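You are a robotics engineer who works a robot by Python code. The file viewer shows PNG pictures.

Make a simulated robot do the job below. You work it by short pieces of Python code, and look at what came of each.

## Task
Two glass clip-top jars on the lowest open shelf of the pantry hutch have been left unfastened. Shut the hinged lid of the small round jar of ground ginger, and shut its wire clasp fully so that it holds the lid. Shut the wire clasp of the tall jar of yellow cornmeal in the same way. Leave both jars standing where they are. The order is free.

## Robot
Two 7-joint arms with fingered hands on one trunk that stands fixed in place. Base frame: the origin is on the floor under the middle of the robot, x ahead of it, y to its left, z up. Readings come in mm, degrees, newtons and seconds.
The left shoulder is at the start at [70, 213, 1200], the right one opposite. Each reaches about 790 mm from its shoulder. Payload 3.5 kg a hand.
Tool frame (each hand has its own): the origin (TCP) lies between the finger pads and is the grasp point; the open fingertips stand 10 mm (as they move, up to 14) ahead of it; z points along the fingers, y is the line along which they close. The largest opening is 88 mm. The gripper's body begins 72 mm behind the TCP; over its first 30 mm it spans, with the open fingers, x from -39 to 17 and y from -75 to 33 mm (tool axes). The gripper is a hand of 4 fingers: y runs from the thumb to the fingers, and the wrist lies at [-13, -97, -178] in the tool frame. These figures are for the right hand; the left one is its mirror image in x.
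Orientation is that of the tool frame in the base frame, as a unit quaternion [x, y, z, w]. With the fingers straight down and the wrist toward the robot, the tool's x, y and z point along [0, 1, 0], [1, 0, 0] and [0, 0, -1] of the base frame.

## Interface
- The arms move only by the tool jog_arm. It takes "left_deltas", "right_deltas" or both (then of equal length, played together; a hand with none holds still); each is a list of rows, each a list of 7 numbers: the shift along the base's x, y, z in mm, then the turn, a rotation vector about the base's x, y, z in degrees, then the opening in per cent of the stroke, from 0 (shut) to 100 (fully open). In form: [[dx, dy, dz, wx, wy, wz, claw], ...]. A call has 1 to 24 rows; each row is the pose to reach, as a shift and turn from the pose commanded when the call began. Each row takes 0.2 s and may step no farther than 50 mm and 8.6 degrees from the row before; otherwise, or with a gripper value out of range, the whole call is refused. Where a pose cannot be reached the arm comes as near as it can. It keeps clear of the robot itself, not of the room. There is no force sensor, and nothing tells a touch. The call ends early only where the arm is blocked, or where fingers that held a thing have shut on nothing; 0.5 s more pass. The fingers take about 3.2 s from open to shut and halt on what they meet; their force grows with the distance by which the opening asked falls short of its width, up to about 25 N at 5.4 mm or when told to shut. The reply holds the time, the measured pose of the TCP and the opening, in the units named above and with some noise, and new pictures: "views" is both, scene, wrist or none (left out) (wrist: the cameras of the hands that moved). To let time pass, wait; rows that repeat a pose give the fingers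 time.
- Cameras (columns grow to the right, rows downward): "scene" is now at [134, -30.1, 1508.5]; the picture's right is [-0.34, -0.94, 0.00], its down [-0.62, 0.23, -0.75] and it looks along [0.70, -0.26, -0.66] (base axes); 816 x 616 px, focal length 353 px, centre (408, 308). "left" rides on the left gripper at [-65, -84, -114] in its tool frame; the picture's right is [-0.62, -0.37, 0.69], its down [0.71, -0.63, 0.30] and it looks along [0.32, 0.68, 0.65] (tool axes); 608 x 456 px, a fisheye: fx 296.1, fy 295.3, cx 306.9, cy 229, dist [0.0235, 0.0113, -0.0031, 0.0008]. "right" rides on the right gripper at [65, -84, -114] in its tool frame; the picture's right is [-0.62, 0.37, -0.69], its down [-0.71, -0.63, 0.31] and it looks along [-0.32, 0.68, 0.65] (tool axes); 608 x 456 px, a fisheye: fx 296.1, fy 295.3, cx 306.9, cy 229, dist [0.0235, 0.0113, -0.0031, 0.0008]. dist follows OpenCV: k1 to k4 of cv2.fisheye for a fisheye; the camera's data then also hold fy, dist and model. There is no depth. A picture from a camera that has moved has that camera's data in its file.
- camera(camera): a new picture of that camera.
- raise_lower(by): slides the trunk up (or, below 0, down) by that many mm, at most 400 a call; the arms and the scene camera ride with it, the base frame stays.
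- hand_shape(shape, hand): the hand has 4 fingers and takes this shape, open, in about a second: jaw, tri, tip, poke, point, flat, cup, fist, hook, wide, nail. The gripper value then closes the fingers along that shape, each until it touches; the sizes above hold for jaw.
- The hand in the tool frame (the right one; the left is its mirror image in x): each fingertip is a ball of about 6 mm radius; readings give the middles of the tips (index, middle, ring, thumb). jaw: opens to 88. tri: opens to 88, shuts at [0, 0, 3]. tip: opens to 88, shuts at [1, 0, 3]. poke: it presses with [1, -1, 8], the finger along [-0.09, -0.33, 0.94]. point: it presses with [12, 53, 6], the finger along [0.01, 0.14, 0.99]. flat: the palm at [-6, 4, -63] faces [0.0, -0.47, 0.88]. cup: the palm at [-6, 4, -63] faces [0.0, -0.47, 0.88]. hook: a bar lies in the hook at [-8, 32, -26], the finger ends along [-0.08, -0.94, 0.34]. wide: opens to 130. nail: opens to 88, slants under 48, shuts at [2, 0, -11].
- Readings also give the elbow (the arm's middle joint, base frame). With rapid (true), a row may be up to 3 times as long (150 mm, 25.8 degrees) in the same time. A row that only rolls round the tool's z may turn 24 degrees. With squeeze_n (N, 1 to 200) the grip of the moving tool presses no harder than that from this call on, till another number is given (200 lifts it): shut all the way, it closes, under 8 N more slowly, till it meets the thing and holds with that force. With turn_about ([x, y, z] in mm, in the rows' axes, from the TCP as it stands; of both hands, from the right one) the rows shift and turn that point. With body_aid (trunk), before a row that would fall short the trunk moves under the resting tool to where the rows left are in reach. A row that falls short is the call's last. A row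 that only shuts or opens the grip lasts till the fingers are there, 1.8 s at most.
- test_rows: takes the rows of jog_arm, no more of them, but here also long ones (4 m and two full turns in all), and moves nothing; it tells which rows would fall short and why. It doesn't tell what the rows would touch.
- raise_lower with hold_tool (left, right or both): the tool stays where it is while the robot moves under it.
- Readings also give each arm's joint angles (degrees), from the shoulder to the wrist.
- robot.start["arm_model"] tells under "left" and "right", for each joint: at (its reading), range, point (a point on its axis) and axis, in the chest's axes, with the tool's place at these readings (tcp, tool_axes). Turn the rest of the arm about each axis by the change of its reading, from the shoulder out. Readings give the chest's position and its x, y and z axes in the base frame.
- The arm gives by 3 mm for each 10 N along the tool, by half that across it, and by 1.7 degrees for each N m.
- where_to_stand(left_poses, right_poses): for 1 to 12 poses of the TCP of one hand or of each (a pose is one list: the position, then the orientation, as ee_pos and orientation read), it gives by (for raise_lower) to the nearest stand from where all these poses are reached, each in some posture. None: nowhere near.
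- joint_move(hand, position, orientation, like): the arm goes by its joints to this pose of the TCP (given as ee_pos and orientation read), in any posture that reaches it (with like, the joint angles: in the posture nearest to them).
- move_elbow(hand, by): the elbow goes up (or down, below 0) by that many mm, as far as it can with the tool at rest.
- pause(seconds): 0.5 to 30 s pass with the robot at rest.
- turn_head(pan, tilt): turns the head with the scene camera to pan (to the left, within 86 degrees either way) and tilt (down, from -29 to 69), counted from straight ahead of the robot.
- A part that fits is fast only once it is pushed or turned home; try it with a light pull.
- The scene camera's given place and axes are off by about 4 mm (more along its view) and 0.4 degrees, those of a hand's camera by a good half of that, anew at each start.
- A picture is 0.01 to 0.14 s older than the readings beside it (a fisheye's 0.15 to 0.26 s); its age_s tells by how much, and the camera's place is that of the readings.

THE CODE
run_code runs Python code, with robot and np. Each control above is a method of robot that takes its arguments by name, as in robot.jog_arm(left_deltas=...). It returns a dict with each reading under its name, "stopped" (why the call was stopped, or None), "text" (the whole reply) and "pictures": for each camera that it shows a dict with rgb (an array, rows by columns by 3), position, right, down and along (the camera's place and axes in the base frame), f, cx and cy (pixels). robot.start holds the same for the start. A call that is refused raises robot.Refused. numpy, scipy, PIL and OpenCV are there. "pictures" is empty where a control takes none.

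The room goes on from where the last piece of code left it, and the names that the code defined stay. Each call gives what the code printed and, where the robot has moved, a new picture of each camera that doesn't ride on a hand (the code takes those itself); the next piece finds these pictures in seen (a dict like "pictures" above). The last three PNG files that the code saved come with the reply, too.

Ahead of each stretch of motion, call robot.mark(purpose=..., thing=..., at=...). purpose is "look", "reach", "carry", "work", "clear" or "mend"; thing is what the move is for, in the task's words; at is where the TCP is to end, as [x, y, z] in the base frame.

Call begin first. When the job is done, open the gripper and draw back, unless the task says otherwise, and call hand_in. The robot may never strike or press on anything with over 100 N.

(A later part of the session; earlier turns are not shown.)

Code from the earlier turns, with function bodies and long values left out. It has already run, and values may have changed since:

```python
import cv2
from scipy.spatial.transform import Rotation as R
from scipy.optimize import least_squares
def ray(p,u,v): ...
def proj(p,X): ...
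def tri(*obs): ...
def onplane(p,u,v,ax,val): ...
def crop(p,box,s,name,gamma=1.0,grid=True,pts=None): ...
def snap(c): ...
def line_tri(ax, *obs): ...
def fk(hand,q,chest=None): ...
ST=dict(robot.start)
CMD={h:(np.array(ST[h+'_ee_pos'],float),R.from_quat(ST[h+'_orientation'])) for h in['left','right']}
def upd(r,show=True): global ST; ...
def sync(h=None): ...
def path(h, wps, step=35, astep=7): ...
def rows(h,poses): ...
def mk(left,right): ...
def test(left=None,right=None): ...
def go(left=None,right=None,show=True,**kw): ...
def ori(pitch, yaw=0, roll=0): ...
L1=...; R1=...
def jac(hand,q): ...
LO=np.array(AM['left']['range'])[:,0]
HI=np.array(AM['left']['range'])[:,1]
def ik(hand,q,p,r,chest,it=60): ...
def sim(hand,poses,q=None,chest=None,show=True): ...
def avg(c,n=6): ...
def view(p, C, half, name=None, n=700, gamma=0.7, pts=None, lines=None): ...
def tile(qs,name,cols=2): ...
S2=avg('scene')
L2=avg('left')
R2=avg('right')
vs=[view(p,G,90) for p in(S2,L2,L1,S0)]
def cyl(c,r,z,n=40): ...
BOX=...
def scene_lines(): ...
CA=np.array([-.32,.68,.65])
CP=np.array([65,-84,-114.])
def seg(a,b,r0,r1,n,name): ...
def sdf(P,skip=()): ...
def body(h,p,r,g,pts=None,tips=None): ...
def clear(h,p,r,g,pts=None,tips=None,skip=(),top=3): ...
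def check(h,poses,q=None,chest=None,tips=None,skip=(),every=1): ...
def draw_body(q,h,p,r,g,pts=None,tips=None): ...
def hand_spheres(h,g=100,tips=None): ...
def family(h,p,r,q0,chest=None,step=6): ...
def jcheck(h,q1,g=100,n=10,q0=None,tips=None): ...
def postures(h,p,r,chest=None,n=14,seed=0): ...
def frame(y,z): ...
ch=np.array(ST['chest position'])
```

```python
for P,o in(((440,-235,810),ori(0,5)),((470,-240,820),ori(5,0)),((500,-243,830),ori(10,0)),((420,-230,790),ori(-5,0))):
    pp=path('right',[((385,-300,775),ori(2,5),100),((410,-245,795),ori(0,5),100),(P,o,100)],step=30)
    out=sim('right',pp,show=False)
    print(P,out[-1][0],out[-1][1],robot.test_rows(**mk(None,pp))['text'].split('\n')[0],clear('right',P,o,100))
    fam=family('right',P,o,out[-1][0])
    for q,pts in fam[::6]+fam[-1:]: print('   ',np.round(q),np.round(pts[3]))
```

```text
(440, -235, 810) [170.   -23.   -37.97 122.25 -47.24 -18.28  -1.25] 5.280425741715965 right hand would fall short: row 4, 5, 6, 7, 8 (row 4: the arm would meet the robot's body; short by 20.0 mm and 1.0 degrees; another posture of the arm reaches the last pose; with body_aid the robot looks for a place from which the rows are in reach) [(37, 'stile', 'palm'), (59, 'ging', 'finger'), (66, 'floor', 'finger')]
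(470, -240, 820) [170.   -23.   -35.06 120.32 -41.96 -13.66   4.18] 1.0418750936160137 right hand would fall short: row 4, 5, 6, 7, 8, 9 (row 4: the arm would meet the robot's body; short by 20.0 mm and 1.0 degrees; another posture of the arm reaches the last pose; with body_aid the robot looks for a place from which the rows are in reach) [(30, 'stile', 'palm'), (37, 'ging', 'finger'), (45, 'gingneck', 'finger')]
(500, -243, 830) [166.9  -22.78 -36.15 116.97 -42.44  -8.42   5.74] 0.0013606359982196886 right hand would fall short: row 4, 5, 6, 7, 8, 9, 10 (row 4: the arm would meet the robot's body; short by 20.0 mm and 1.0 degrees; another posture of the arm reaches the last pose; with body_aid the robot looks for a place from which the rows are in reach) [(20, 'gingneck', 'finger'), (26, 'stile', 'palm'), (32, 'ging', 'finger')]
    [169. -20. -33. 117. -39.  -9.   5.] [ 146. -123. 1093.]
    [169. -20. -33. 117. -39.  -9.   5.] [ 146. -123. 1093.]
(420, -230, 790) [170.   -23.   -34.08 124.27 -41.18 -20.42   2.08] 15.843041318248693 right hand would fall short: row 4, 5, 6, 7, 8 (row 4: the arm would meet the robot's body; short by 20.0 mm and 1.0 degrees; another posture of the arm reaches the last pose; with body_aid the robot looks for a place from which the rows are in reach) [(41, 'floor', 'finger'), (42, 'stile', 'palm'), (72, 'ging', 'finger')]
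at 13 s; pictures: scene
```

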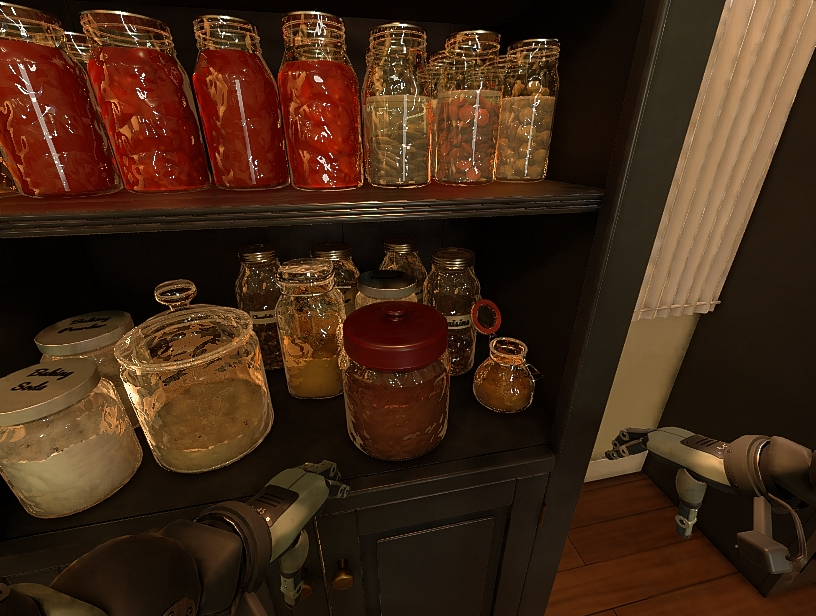

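```python
from scipy.optimize import minimize
BOX['knobs']=((440,-45,560),(470,75,640))
q0=np.array(ST['right_joint angles']);qE=ik('right',[150,68,85,140,68,-7,-28],(430,-205,850),ori(22,18),ch,200)[0]
def cost(qm):
    c=0;prev=None
    for a,b in((q0,qm),(qm,qE)):
        zs=[]
        for t in np.linspace(0,1,7):
            P,M,J,pts=jac('right',a+(b-a)*t);P=P+ch;pts=pts+ch
            d=clear_f('right',P,R.from_matrix(M),100,pts)
            c+=max(0,24-d)**2*2+max(0,330-P[0])**2
            if prev is not None: c+=np.linalg.norm(P-prev[0])+2*np.degrees(np.linalg.norm(cv2.Rodrigues(M@prev[1].T)[0]))
            prev=(P,M);zs.append(P[2])
        c+=max(0,min(zs[0],zs[-1])-min(zs)-30)**2
    return c
def clear_f(h,p,r,g,pts=None,tips=None,skip=()):
    n,P,rad=body(h,p,r,g,pts,tips);return min((d-rad).min() for d in sdf(P,skip).values())
res=minimize(cost,(q0+qE)/2,bounds=list(zip(LO+4,HI-4)),method='L-BFGS-B',options=dict(eps=.05,maxiter=60))
qm=res.x;print(qm,res.fun)
jcheck('right',qm,n=6);print();jcheck('right',qE,n=6,q0=qm)
Pm,Mm,_=fk('right',qm,ch);Rm_=R.from_matrix(Mm);print(Pm,Mm)
sv=CMD['right'];CMD['right']=(Pm,Rm_)
pp=path('right',[((385,-170,790),ori(12,20),100),((520,-243,880),ori(40,0),100)],step=35);CMD['right']=sv
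check('right',pp,q=qm)
```

```text
[166.    30.14   3.83 127.22   3.74 -41.53 -44.74] 702.0683862369008
[ 377. -365.  767.] elb [ 176. -225. 1097.] [(26, 'stile', 'finger'), (34, 'side', 'finger'), (52, 'floor', 'finger')]
[ 371. -336.  719.] elb [ 176. -251. 1095.] [(23, 'stile', 'finger'), (31, 'side', 'finger'), (33, 'floor', 'finger')]
[ 363. -302.  687.] elb [ 175. -275. 1091.] [(27, 'stile', 'finger'), (35, 'floor', 'finger'), (52, 'side', 'finger')]
[ 355. -268.  670.] elb [ 172. -297. 1085.] [(41, 'floor', 'finger'), (50, 'stile', 'palm'), (80, 'side', 'palm')]
[ 348. -237.  667.] elb [ 169. -319. 1079.] [(49, 'floor', 'finger'), (71, 'stile', 'wrist'), (84, 'side', 'wrist')]
[ 342. -209.  677.] elb [ 164. -339. 1072.] [(56, 'floor', 'finger'), (60, 'stile', 'wrist'), (79, 'side', 'wrist')]
[ 336. -186.  698.] elb [ 157. -358. 1063.] [(59, 'stile', 'wrist'), (62, 'floor', 'palm'), (87, 'side', 'wrist')]

[ 336. -186.  698.] elb [ 157. -358. 1063.] [(59, 'stile', 'wrist'), (62, 'floor', 'palm'), (87, 'side', 'wrist')]
[ 349. -159.  700.] elb [ 165. -381. 1045.] [(50, 'floor', 'finger'), (75, 'stile', 'wrist'), (95, 'red', 'finger')]
[ 364. -140.  712.] elb [ 169. -402. 1025.] [(35, 'floor', 'finger'), (72, 'red', 'finger'), (89, 'knobs', 'finger')]
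[ 382. -132.  735.] elb [ 169. -422. 1004.] [(23, 'floor', 'finger'), (54, 'red', 'finger'), (100, 'knobs', 'finger')]
[ 401. -139.  768.] elb [ 165. -442.  982.] [(30, 'floor', 'finger'), (40, 'red', 'finger'), (88, 'redlid', 'palm')]
[ 419. -163.  807.] elb [ 156. -460.  958.] [(41, 'red', 'finger'), (59, 'redlid', 'finger'), (73, 'floor', 'finger')]
[ 430. -205.  850.] elb [ 144. -475.  934.] [(56, 'red', 'finger'), (63, 'redlid', 'finger'), (71, 'stile', 'palm')]
[ 336.37 -186.13  697.62] [[-0.63  0.61 -0.48]
 [ 0.68  0.73  0.03]
 [ 0.37 -0.31 -0.88]]
[ 343 -184  711] [170  39  11 130  16 -36 -44] e 0 elb [ 136 -392 1047] [(55, 'floor', 'finger'), (75, 'stile', 'wrist'), (101, 'side', 'wrist')]
[ 350 -182  724] [170  50  24 132  33 -31 -44] e 0 elb [ 128 -431 1012] [(47, 'floor', 'finger'), (91, 'stile', 'wrist'), (96, 'red', 'finger')]
[ 357 -179  737] [170  56  32 135  41 -25 -40] e 0 elb [ 123 -446  994] [(43, 'floor', 'finger'), (91, 'red', 'finger'), (108, 'stile', 'wrist')]
[ 364 -177  750] [170  58  38 138  46 -20 -36] e 0 elb [ 120 -453  986] [(45, 'floor', 'finger'), (86, 'red', 'finger'), (115, 'stile', 'palm')]
[ 371 -175  764] [170  59  43 140  49 -15 -32] e 0 elb [ 118 -455  983] [(46, 'floor', 'finger'), (83, 'red', 'finger'), (117, 'stile', 'palm')]
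[ 378 -172  777] [170  59  48 143  53  -9 -26] e 0 elb [ 117 -453  986] [(53, 'floor', 'finger'), (80, 'red', 'finger'), (110, 'redlid', 'finger')]
[ 385 -170  790] [170  57  51 144  55  -4 -21] e 4 elb [ 117 -446  996] [(65, 'floor', 'finger'), (76, 'red', 'finger'), (97, 'redlid', 'finger')]
[ 408 -182  805] [170  58  51 143  56   1 -22] e 0 elb [ 117 -450  992] [(61, 'red', 'finger'), (76, 'floor', 'finger'), (76, 'redlid', 'finger')]
[ 430 -194  820] [169  58  50 141  57   6 -23] e 0 elb [ 118 -451  989] [(50, 'red', 'finger'), (61, 'redlid', 'finger'), (82, 'stile', 'palm')]
[ 452 -206  835] [168  58  49 138  57  12 -24] e 0 elb [ 121 -451  988] [(44, 'red', 'finger'), (53, 'redlid', 'finger'), (66, 'stile', 'palm')]
[ 475 -219  850] [167  58  48 136  56  17 -25] e 0 elb [ 126 -450  988] [(43, 'red', 'finger'), (50, 'redlid', 'finger'), (51, 'stile', 'palm')]
[ 498 -231  865] [165  57  48 133  54  23 -25] e 0 elb [ 131 -449  988] [(38, 'stile', 'palm'), (49, 'red', 'finger'), (54, 'redlid', 'finger')]
[ 520 -243  880] [163  57  47 129  52  29 -26] e 0 elb [ 139 -446  988] [(26, 'stile', 'palm'), (61, 'gingneck', 'finger'), (63, 'redlid', 'finger')]
at 13 s; pictures: none, as the robot has not moved
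```

```python
robot.mark(purpose='reach',thing='wire clasp of the cornmeal jar',at=[590,40,955])
r=go(path('left',[((440,20,880),ori(30,-25),100),((590,40,955),ori(52,-8),100)],step=32))
if not r['stopped']:
    robot.mark(purpose='reach',thing='lid of the ginger jar',at=[430,-205,850])
    r=upd(robot.joint_move(hand='right',position=Pm.tolist(),orientation=Rm_.as_quat().tolist(),like=qm.tolist()))
    if not r['stopped'] and np.abs(np.array(r['right_joint angles'])-qm).max()<12:
        r=upd(robot.joint_move(hand='right',position=[430,-205,850],orientation=ori(22,18).as_quat().tolist(),like=qE.tolist()))
    sync('right')
L3=avg('left');R3=avg('right');S3=avg('scene')
crop(L3,(0,0,608,456),2,'a.png',.8);crop(R3,(0,0,608,456),2,'b.png',.8)
tile([view(L3,[723,10,945],90,n=800),view(R3,[590,-290,830],80,n=800)],'c.png')
```

```text
stopped: None
  time_s 15.1
  left_ee_pos [590.6, 39.5, 954.9]
  left_orientation [0.678, 0.587, 0.29, 0.333]
  left_width 87.6
  left_joint angles [145.8, 22.2, 65.7, 106.8, 51.4, 38.5, -15.6]
  left_elbow [239.1, 299.9, 1047.1]
  right_ee_pos [381.5, -366.9, 763.8]
  right_orientation [0.64, 0.762, 0.079, 0.065]
  right_width 87.6
  right_joint angles [160.3, -2.7, -71.4, 133.6, -68.5, -9.0, -44.2]
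  right_elbow [177.8, -228.1, 1096.3]
  chest position [1.8, -0.0, 820.8]
left err [ 0.6 -0.5 -0.1] ang [ 0.07 -0.44 -0.16]
stopped: None
  time_s 18.3
  left_ee_pos [590.2, 39.1, 954.8]
  left_orientation [0.679, 0.586, 0.289, 0.334]
  left_width 87.6
  left_joint angles [145.7, 22.2, 65.7, 107.0, 51.4, 38.7, -15.5]
  left_elbow [238.5, 300.1, 1048.2]
  right_ee_pos [336.8, -185.8, 697.2]
  right_orientation [0.36, 0.899, -0.078, -0.235]
  right_width 87.6
  right_joint angles [167.0, 30.7, 4.3, 128.1, 4.6, -41.2, -44.5]
  right_elbow [157.2, -363.2, 1064.0]
  chest position [1.9, -0.3, 820.7]
stopped: None
  time_s 21.0
  left_ee_pos [590.3, 39.0, 954.7]
  left_orientation [0.679, 0.586, 0.289, 0.334]
  left_width 87.6
  left_joint angles [145.8, 22.2, 65.7, 106.9, 51.4, 38.6, -15.6]
  left_elbow [240.7, 301.2, 1047.9]
  right_ee_pos [430.6, -205.9, 850.0]
  right_orientation [0.577, 0.794, 0.153, 0.111]
  right_width 87.6
  right_joint angles [150.5, 68.0, 79.5, 135.4, 69.7, -1.3, -33.0]
  right_elbow [141.5, -474.3, 935.7]
  chest position [1.8, -1.5, 820.7]
at 21 s; pictures: scene, a.png, b.png, c.png
```

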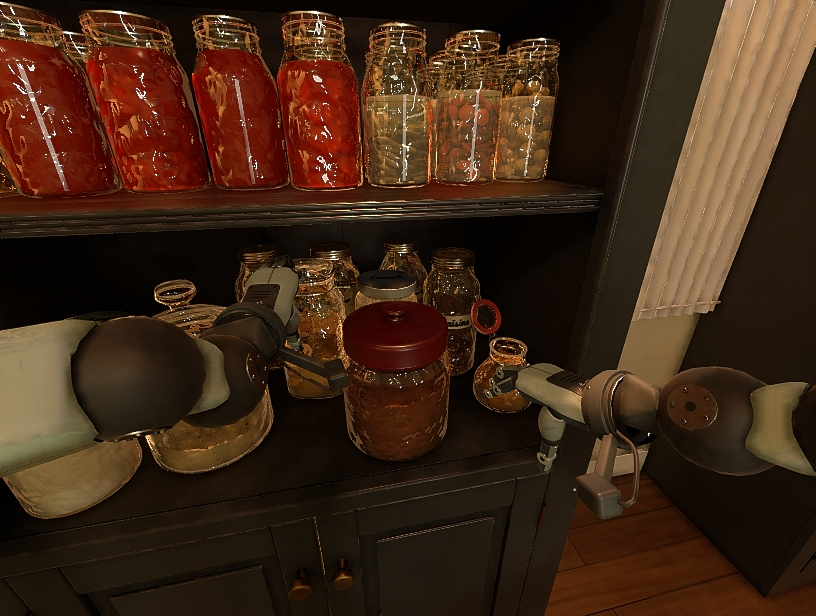

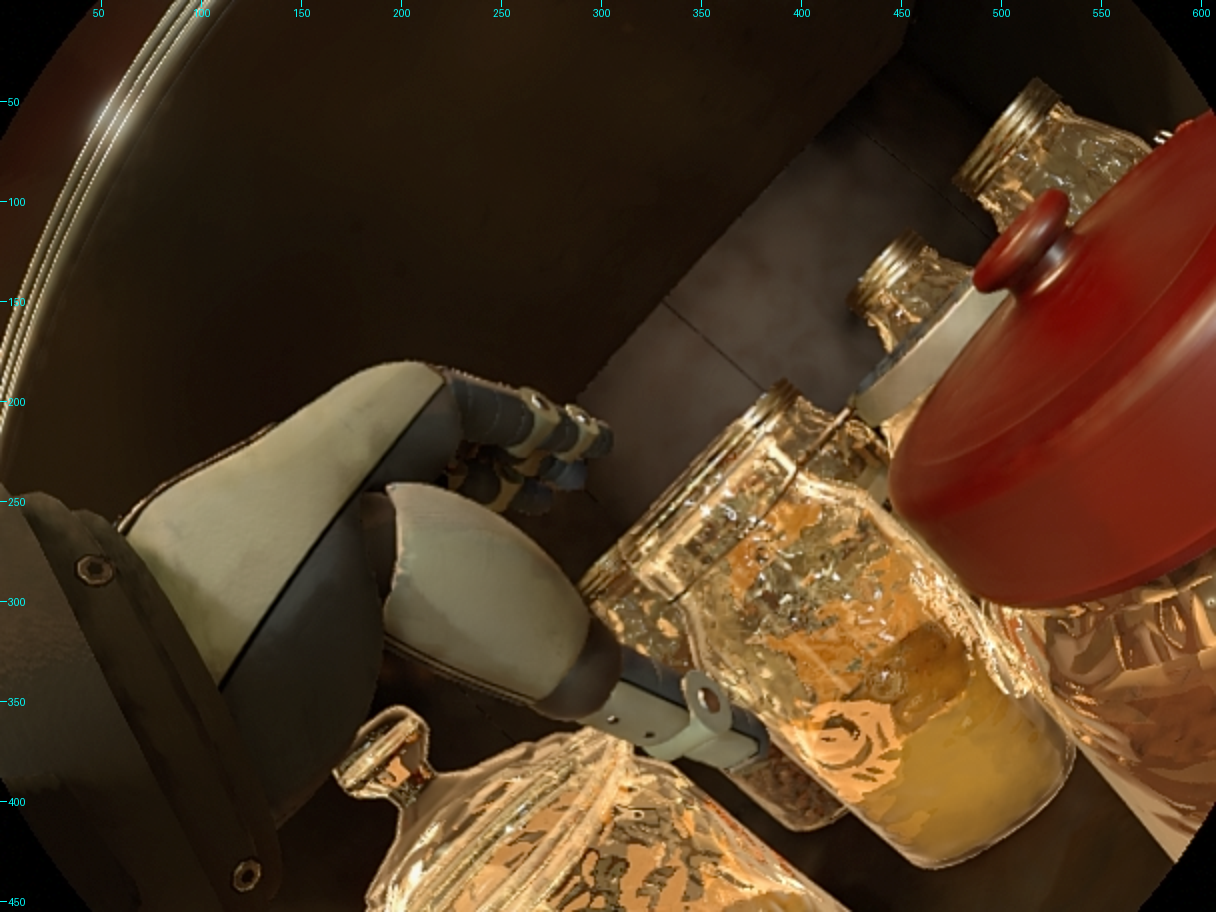

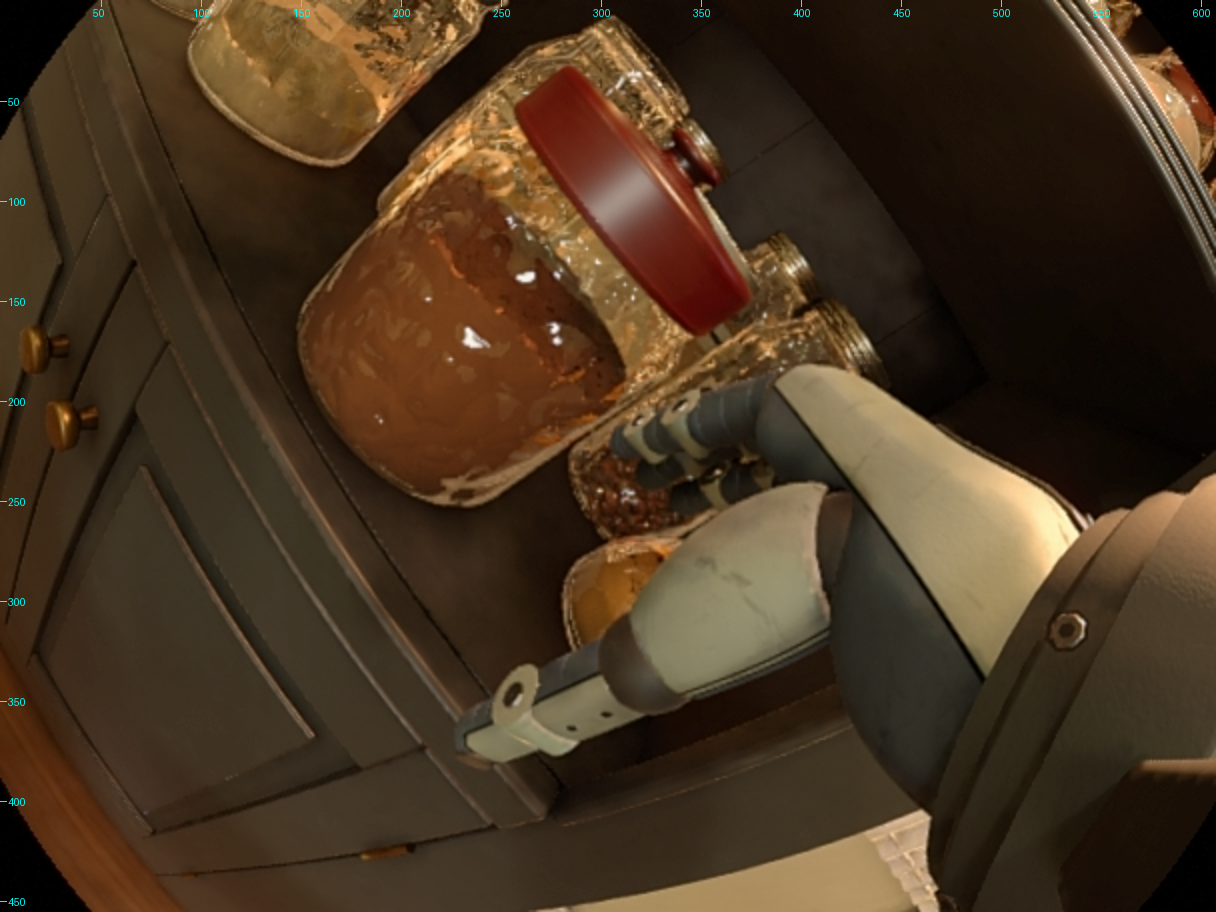

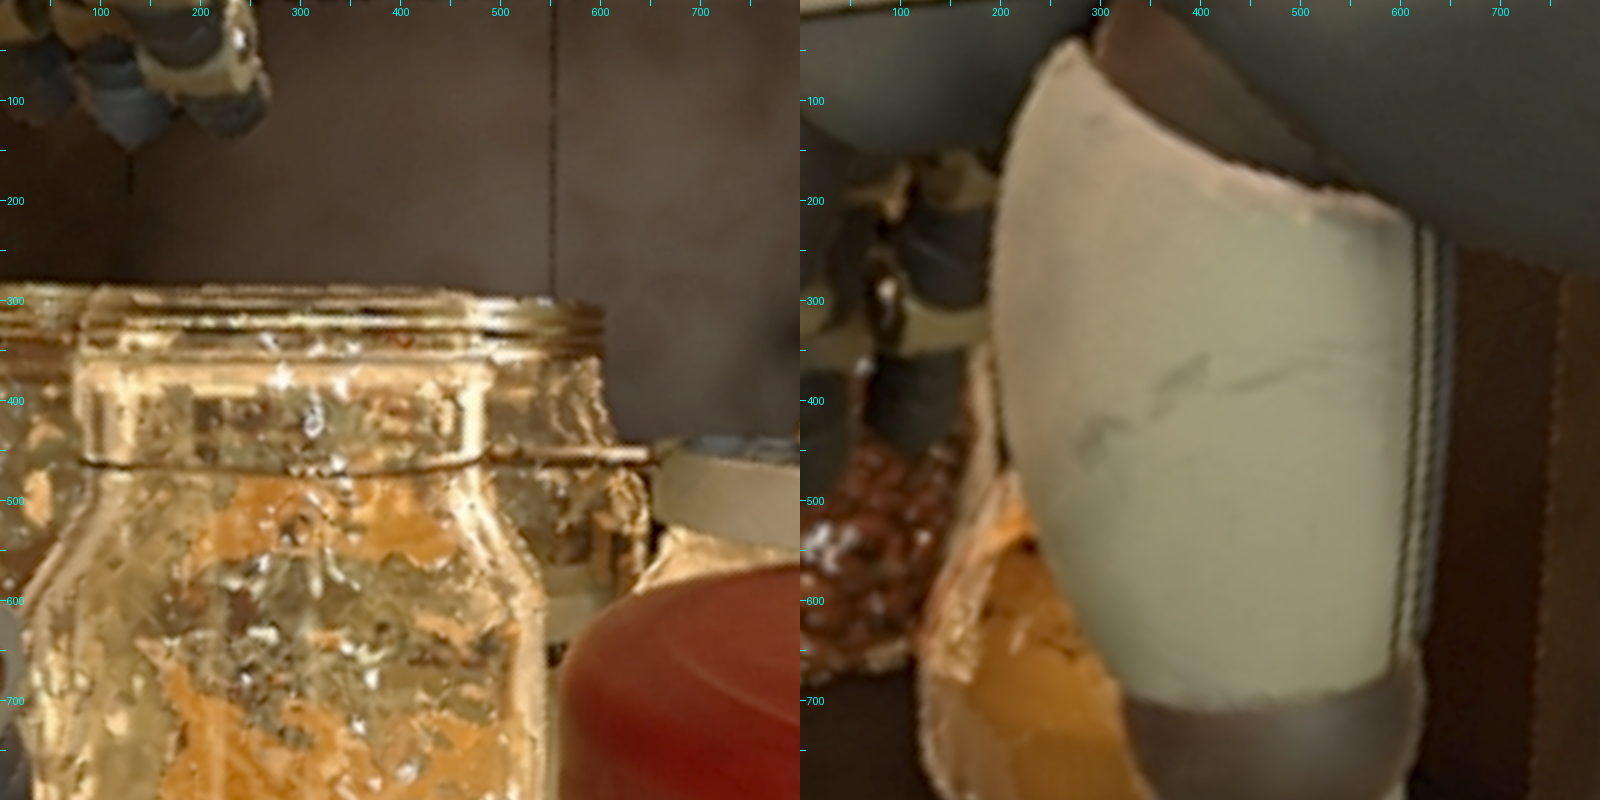

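```python
L3=avg('left',12);S3=avg('scene',12);R3=avg('right',8)
v=[view(p,[723,-22,942],50,n=800,gamma=.8) for p in(L3,S3,R3,L2)];tile(v,'a.png')
print(L3['position'],R3['position'])
```

```text
[440.4  -5.7 957.5] [ 295.  -181.9  926.1]
at 21 s; pictures: a.png
```

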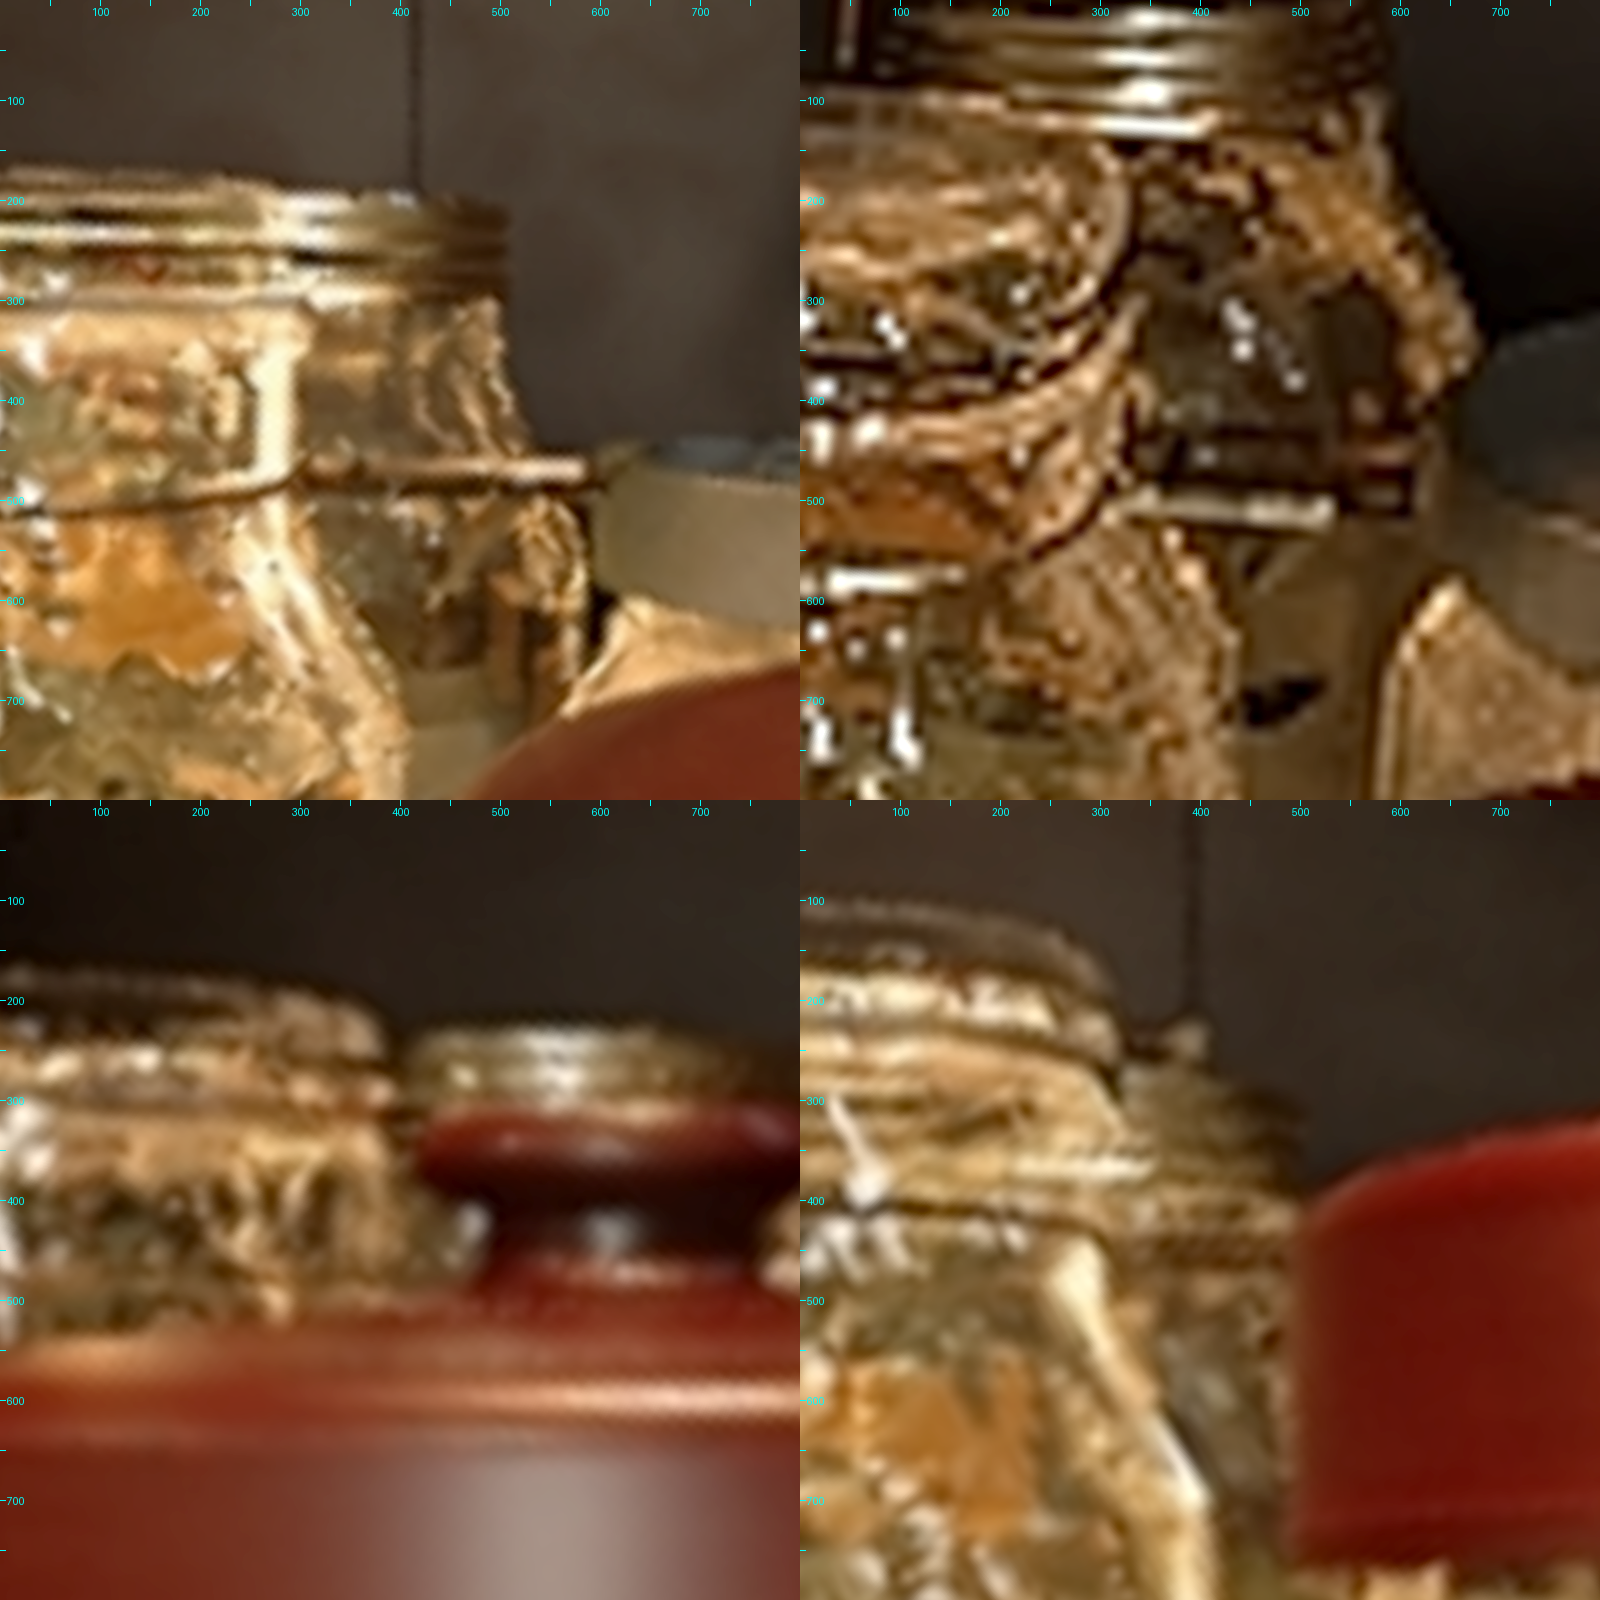

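```python
print('near tip',tri((v[0],600,483),(v[1],612,512)));print('far tip',tri((v[0],585,465),(v[1],612,432)))
print('near base',tri((v[0],305,483),(v[1],330,503)))
for P,o in(((520,-243,880),ori(40,0)),((540,-262,880),ori(35,-15)),((550,-275,885),ori(30,-25)),((560,-280,885),ori(30,-25,15)),((580,-285,900),ori(25,-25,20)),((580,-285,900),ori(25,-20,45))):
    Pc=np.array(P)+o.apply(CP)
    cam=dict(R3);cam.update(position=Pc,right=o.apply([-.62,.37,-.69]),down=o.apply([-.71,-.63,.31]),along=o.apply(CA))
    print(P,Pc,[proj(cam,X).round() for X in((548,-314,817),(575,-303,823),(604,-286,845),(663,-269,873))],np.linalg.norm(Pc-[560,-308,820]).round(),clear('right',np.array(P),o,100), o.apply([0,-50,0])+P)
```

```text
near tip (array([711.15, -46.82, 932.1 ]), [1.4, 1.4])
far tip (array([738.84, -48.44, 932.11]), [0.9, 0.9])
near base (array([712.54, -11.63, 932.45]), [1.7, 1.7])
(520, -243, 880) [ 382.37 -178.    913.33] [array([286., 377.]), array([279., 343.]), array([282., 297.]), array([287., 240.])] 239.0 [(26, 'stile', 'palm'), (61, 'gingneck', 'finger'), (63, 'redlid', 'finger')] [ 481.7  -243.    847.86]
(540, -262, 880) [ 427.2  -164.48  925.2 ] [array([267., 361.]), array([257., 323.]), array([259., 271.]), array([262., 200.])] 222.0 [(18, 'stile', 'palm'), (48, 'side', 'finger'), (53, 'gingneck', 'finger')] [ 500.44 -251.4   851.32]
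(550, -275, 885) [ 459.88 -161.26  941.73] [array([252., 355.]), array([240., 315.]), array([239., 260.]), array([241., 177.])] 215.0 [(15, 'stile', 'palm'), (29, 'side', 'finger'), (50, 'redlid', 'cam')] [ 510.76 -256.7   860.  ]
(560, -280, 885) [ 474.57 -171.51  957.18] [array([276., 367.]), array([255., 330.]), array([239., 276.]), array([220., 189.])] 212.0 [(3, 'stile', 'palm'), (13, 'side', 'finger'), (48, 'gingneck', 'thumb')] [ 525.58 -252.59  861.25]
(580, -285, 900) [ 502.16 -182.13  987.38] [array([279., 394.]), array([257., 359.]), array([236., 308.]), array([210., 215.])] 217.0 [(3, 'side', 'finger'), (6, 'stile', 'palm'), (41, 'gingneck', 'thumb')] [ 545.69 -253.99  880.99]
(580, -285, 900) [ 498.21 -207.95 1007.94] [array([330., 380.]), array([298., 355.]), array([261., 316.]), array([207., 240.])] 222.0 [(-8, 'stile', 'palm'), (-7, 'side', 'finger'), (41, 'shelf2', 'cam')] [ 552.14 -244.91  889.19]
at 21 s; pictures: none, as the robot has not moved
```

```python
pr=path('right',[((545,-262,885),ori(32,-20),100)],step=30,astep=6.5)
check('right',pr);t=test(None,pr)
if 'fall short:' not in t['text']:
    robot.mark(purpose='reach',thing='lid of the ginger jar',at=[545,-262,885])
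    r=go(right=pr)
    R4=avg('right',10)
    crop(R4,(0,0,608,456),2,'a.png',.8)
    v4=[view(R4,[615,-283,845],85,n=800),view(R4,[567,-305,820],35,n=800)];tile(v4,'b.png')
```

```text
[ 447 -214  855] [149  65  78 133  71   4 -30] e 0 elb [ 150 -469  948] [(52, 'red', 'finger'), (58, 'redlid', 'finger'), (58, 'stile', 'palm')]
[ 463 -222  860] [149  62  77 131  73   9 -26] e 0 elb [ 158 -460  960] [(48, 'stile', 'palm'), (51, 'red', 'finger'), (57, 'redlid', 'finger')]
[ 480 -230  865] [149  58  75 129  76  13 -22] e 0 elb [ 168 -449  971] [(41, 'stile', 'palm'), (54, 'red', 'finger'), (59, 'redlid', 'finger')]
[ 496 -238  870] [148  54  74 126  78  17 -18] e 0 elb [ 178 -437  982] [(34, 'stile', 'palm'), (54, 'gingneck', 'finger'), (60, 'red', 'finger')]
[ 512 -246  875] [147  50  72 122  81  20 -14] e 0 elb [ 189 -423  993] [(28, 'stile', 'palm'), (48, 'gingneck', 'finger'), (66, 'side', 'palm')]
[ 529 -254  880] [146  46  70 118  83  23 -10] e 0 elb [ 201 -407 1003] [(23, 'stile', 'palm'), (50, 'gingneck', 'finger'), (55, 'side', 'finger')]
[ 545 -262  885] [146  41  67 114  84  25  -6] e 0 elb [ 211 -389 1014] [(22, 'stile', 'palm'), (45, 'side', 'finger'), (55, 'gingneck', 'finger')]
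every row is in reach
right fingertips at the last pose, as now bent (base frame): [[586.0, -271.0, 909.0], [583.0, -285.0, 909.0], [576.0, -297.0, 912.0], [505.0, -247.0, 858.0]]
stopped: None
  time_s 22.9
  left_ee_pos [589.7, 37.0, 953.5]
  left_orientation [0.679, 0.587, 0.29, 0.333]
  left_width 87.6
  left_joint angles [145.8, 22.2, 65.8, 107.0, 51.5, 38.6, -15.5]
  left_elbow [240.7, 301.2, 1047.9]
  right_ee_pos [545.4, -260.9, 885.1]
  right_orientation [0.786, 0.552, 0.16, 0.228]
  right_width 87.6
  right_joint angles [155.9, 37.6, 54.1, 116.0, 75.4, 21.5, -2.8]
  right_elbow [187.8, -375.5, 1038.9]
  chest position [1.9, -1.4, 820.8]
right err [0.4 1.1 0.1] ang [-0.13 -0.32  0.16]
at 23 s; pictures: scene, a.png, b.png
```

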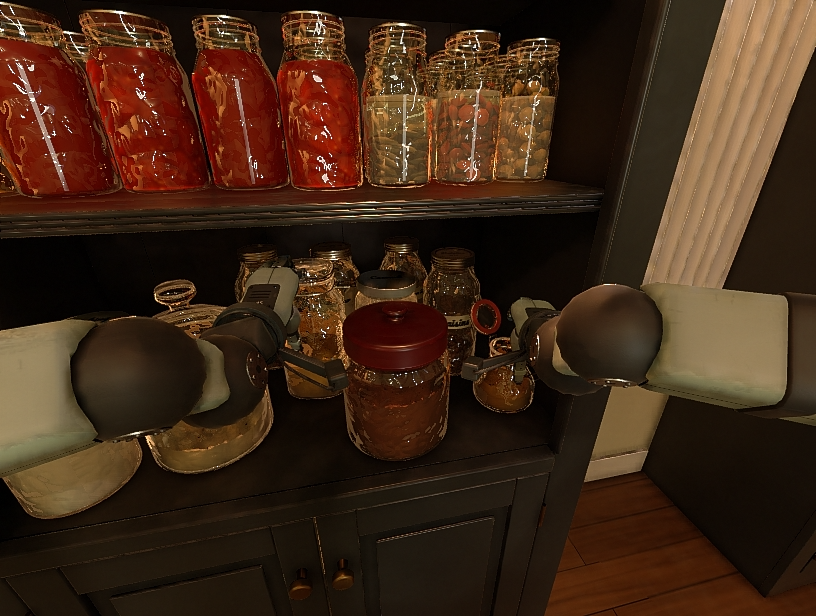

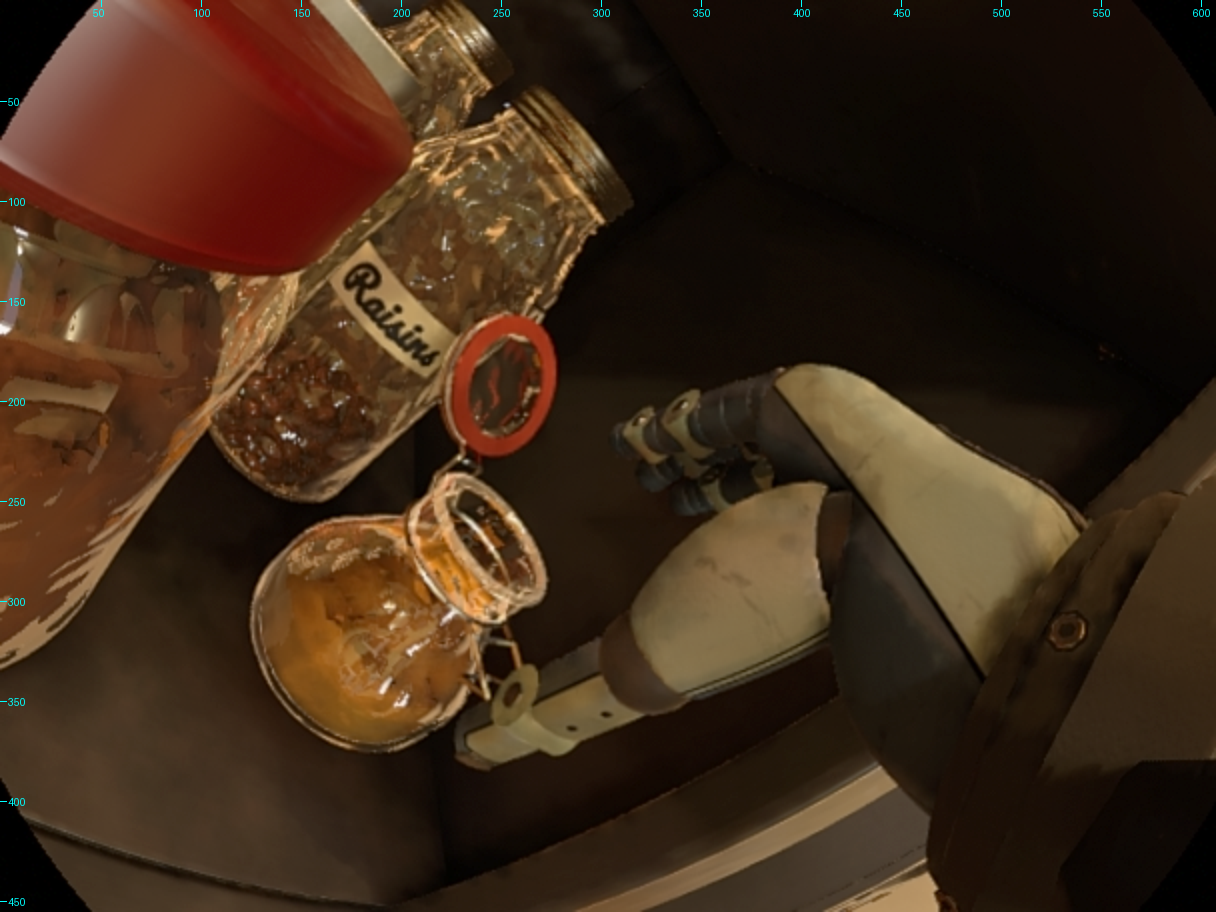

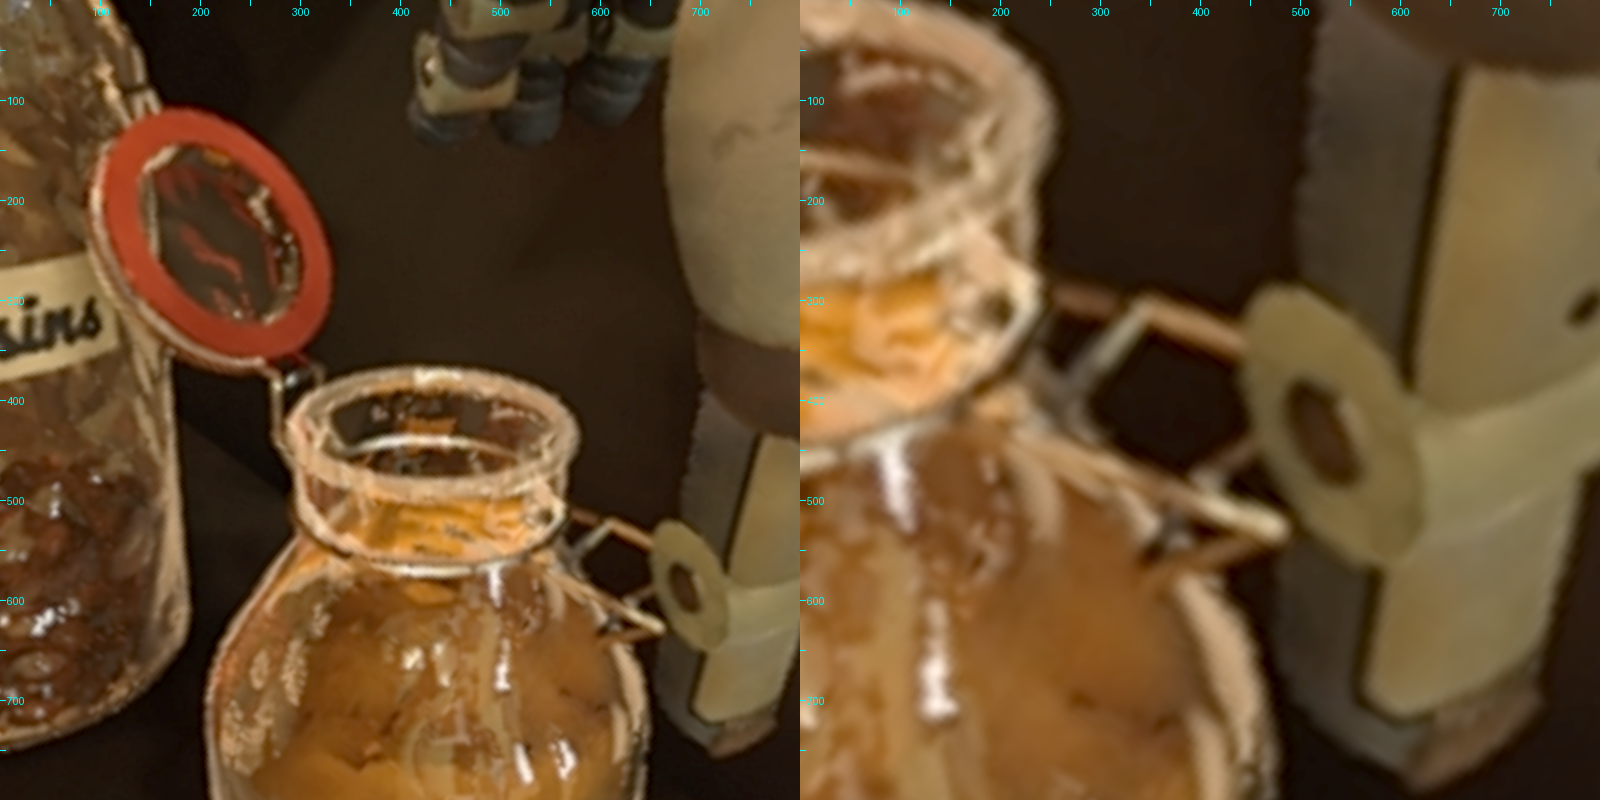

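```python
from scipy import ndimage as ndi
obsL=[]
for p in(R4,S2,L2,R2,R1,L1):
    q=view(p,[663,-269,873],45,n=400,gamma=1);a=q['rgb'].astype(float)
    m=(a[...,0]>1.9*a[...,1])&(a[...,0]>85)
    lab,n=ndi.label(m);i=np.argmax(ndi.sum(m,lab,range(1,n+1)))+1;m=ndi.binary_fill_holes(lab==i)
    c=max(cv2.findContours(m.astype(np.uint8),cv2.RETR_EXTERNAL,cv2.CHAIN_APPROX_NONE)[0],key=len)[:,0].astype(float)
    el=cv2.fitEllipse(c.astype(np.float32));print(np.round(el[0]),np.round(el[1]),round(el[2]));obsL.append((q,c[::8]))
def circ(x,n=200):
    c=x[:3];az,el=np.radians(x[3:5]);d=np.array([np.cos(az),np.sin(az),0]);l=np.array([-d[1],d[0],0]);e=d*np.cos(el)+np.array([0,0,np.sin(el)])
    t=np.linspace(0,2*np.pi,n)[:,None];return c+x[5]*(np.cos(t)*e+np.sin(t)*l)
def rs(x):
    o=[]
    for (q,c),w in zip(obsL[:4],(2,1,1,1)):
        P=proj(q,circ(x,600));o.append(w*np.sqrt(((c[:,None]-P[None])**2).sum(-1).min(1)))
    return np.concatenate(o)
xl=least_squares(rs,[663,-269,873,21,52,29],loss='soft_l1',f_scale=4,diff_step=1e-4).x;print(xl)
print('mouth',tri((v4[0],433,428),(vs[0],357,297),(vs[1],346,292),(vs[2],339,302),(vs[3],361,305)))
print('near base',tri((v4[1],170,405),(vs[0],445,428),(vs[1],420,385)))
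print('near tip',tri((v4[1],485,530),(vs[0],541,491),(vs[2],588,446),(vs[3],535,528)))
print('far base',tri((v4[1],345,303),(vs[0],497,392),(vs[1],497,376),(vs[2],492,345)))
print('catch',tri((v4[0],130,82),(vs[1],85,62)))
print('hinge',tri((v4[0],297,372),(vs[0],250,238),(vs[1],222,275),(vs[2],200,265),(vs[3],258,228)))
w=[view(p,[567,-305,820],35,n=700) for p in(R4,L2,S2,L1)];tile(w,'a.png')
```

```text
[190. 203.] [195. 275.] 146
[206. 195.] [215. 267.] 155
[196. 192.] [140. 276.] 140
[197. 212.] [218. 274.] 106
[112. 144.] [26. 90.] 31
[193. 195.] [143. 251.] 163
[ 663.29 -268.87  873.24   18.33   56.6    30.77]
mouth (array([ 609.02, -289.02,  842.26]), [3.2, 1.3, 2.4, 1.2, 2.1])
near base (array([ 580.56, -293.  ,  820.37]), [2.0, 6.2, 4.5])
near tip (array([ 547.62, -305.15,  813.05]), [7.8, 1.9, 3.0, 3.5])
far base (array([ 579.92, -314.29,  822.59]), [1.7, 0.8, 0.7, 1.1])
catch (array([ 682.54, -257.51,  905.41]), [0.1, 0.1])
hinge (array([ 643.38, -276.3 ,  846.21]), [2.6, 1.5, 2.4, 1.6, 3.3])
at 23 s; pictures: a.png
```

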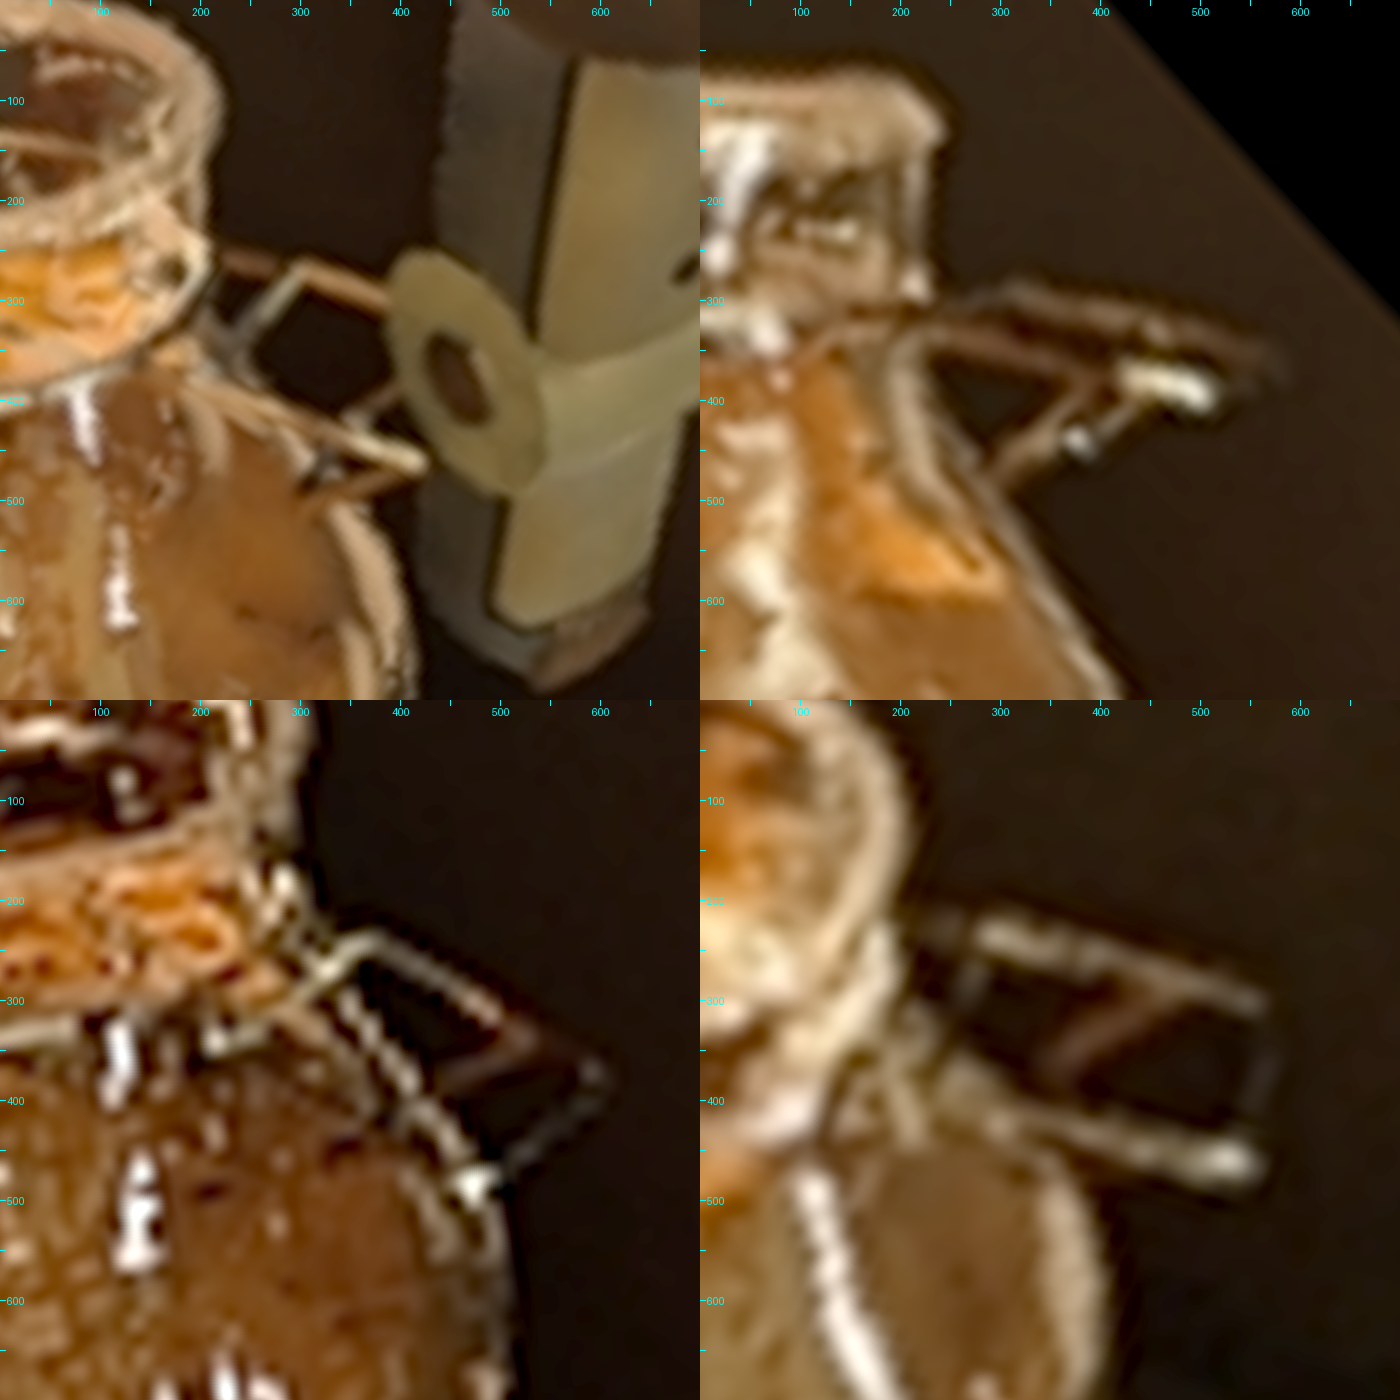

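```python
C0=np.array([608,-288.5,0]);az=np.radians(20);D=np.array([np.cos(az),np.sin(az),0]);Lf=np.array([-D[1],D[0],0]);UP=np.array([0,0,1.])
def GL(s,l,z): return C0+s*D+l*Lf+z*UP
def toG(P): P=np.array(P)-C0;return np.stack([P@D,P@Lf,P@UP],-1)
ls=[cyl((748,-236),52,z) for z in(745,870,900)]+[cyl((748,-236),40,970)]+[cyl((730,-106),52,z) for z in(745,930)]+[cyl(C0,31,843)]
w=[view(p,[720,-220,870],150,n=800,lines=ls) for p in(R4,S2,R2,R3)];tile(w,'a.png')
w2=[view(p,[720,-60,920],110,n=800,lines=ls+[cyl((724,33),45,z) for z in(932,968)]) for p in(L3,S2,R1,R4)];tile(w2,'b.png')
print('wall floor line',line_tri(0,(R4,208,240),(R4,219,430),(L2,410,38),(L1,575,112)),onplane(R4,208,240,2,735),onplane(R4,219,430,2,735),onplane(R4,195,453,2,735))
```

```text
wall floor line (array([-344.79,  728.65]), array([ 4.1 ,  1.03, -0.35, -4.81])) [ 793.1  -344.49  735.  ] [ 521.26 -340.41  735.  ] [ 497.69 -311.72  735.  ]
at 23 s; pictures: a.png, b.png
```

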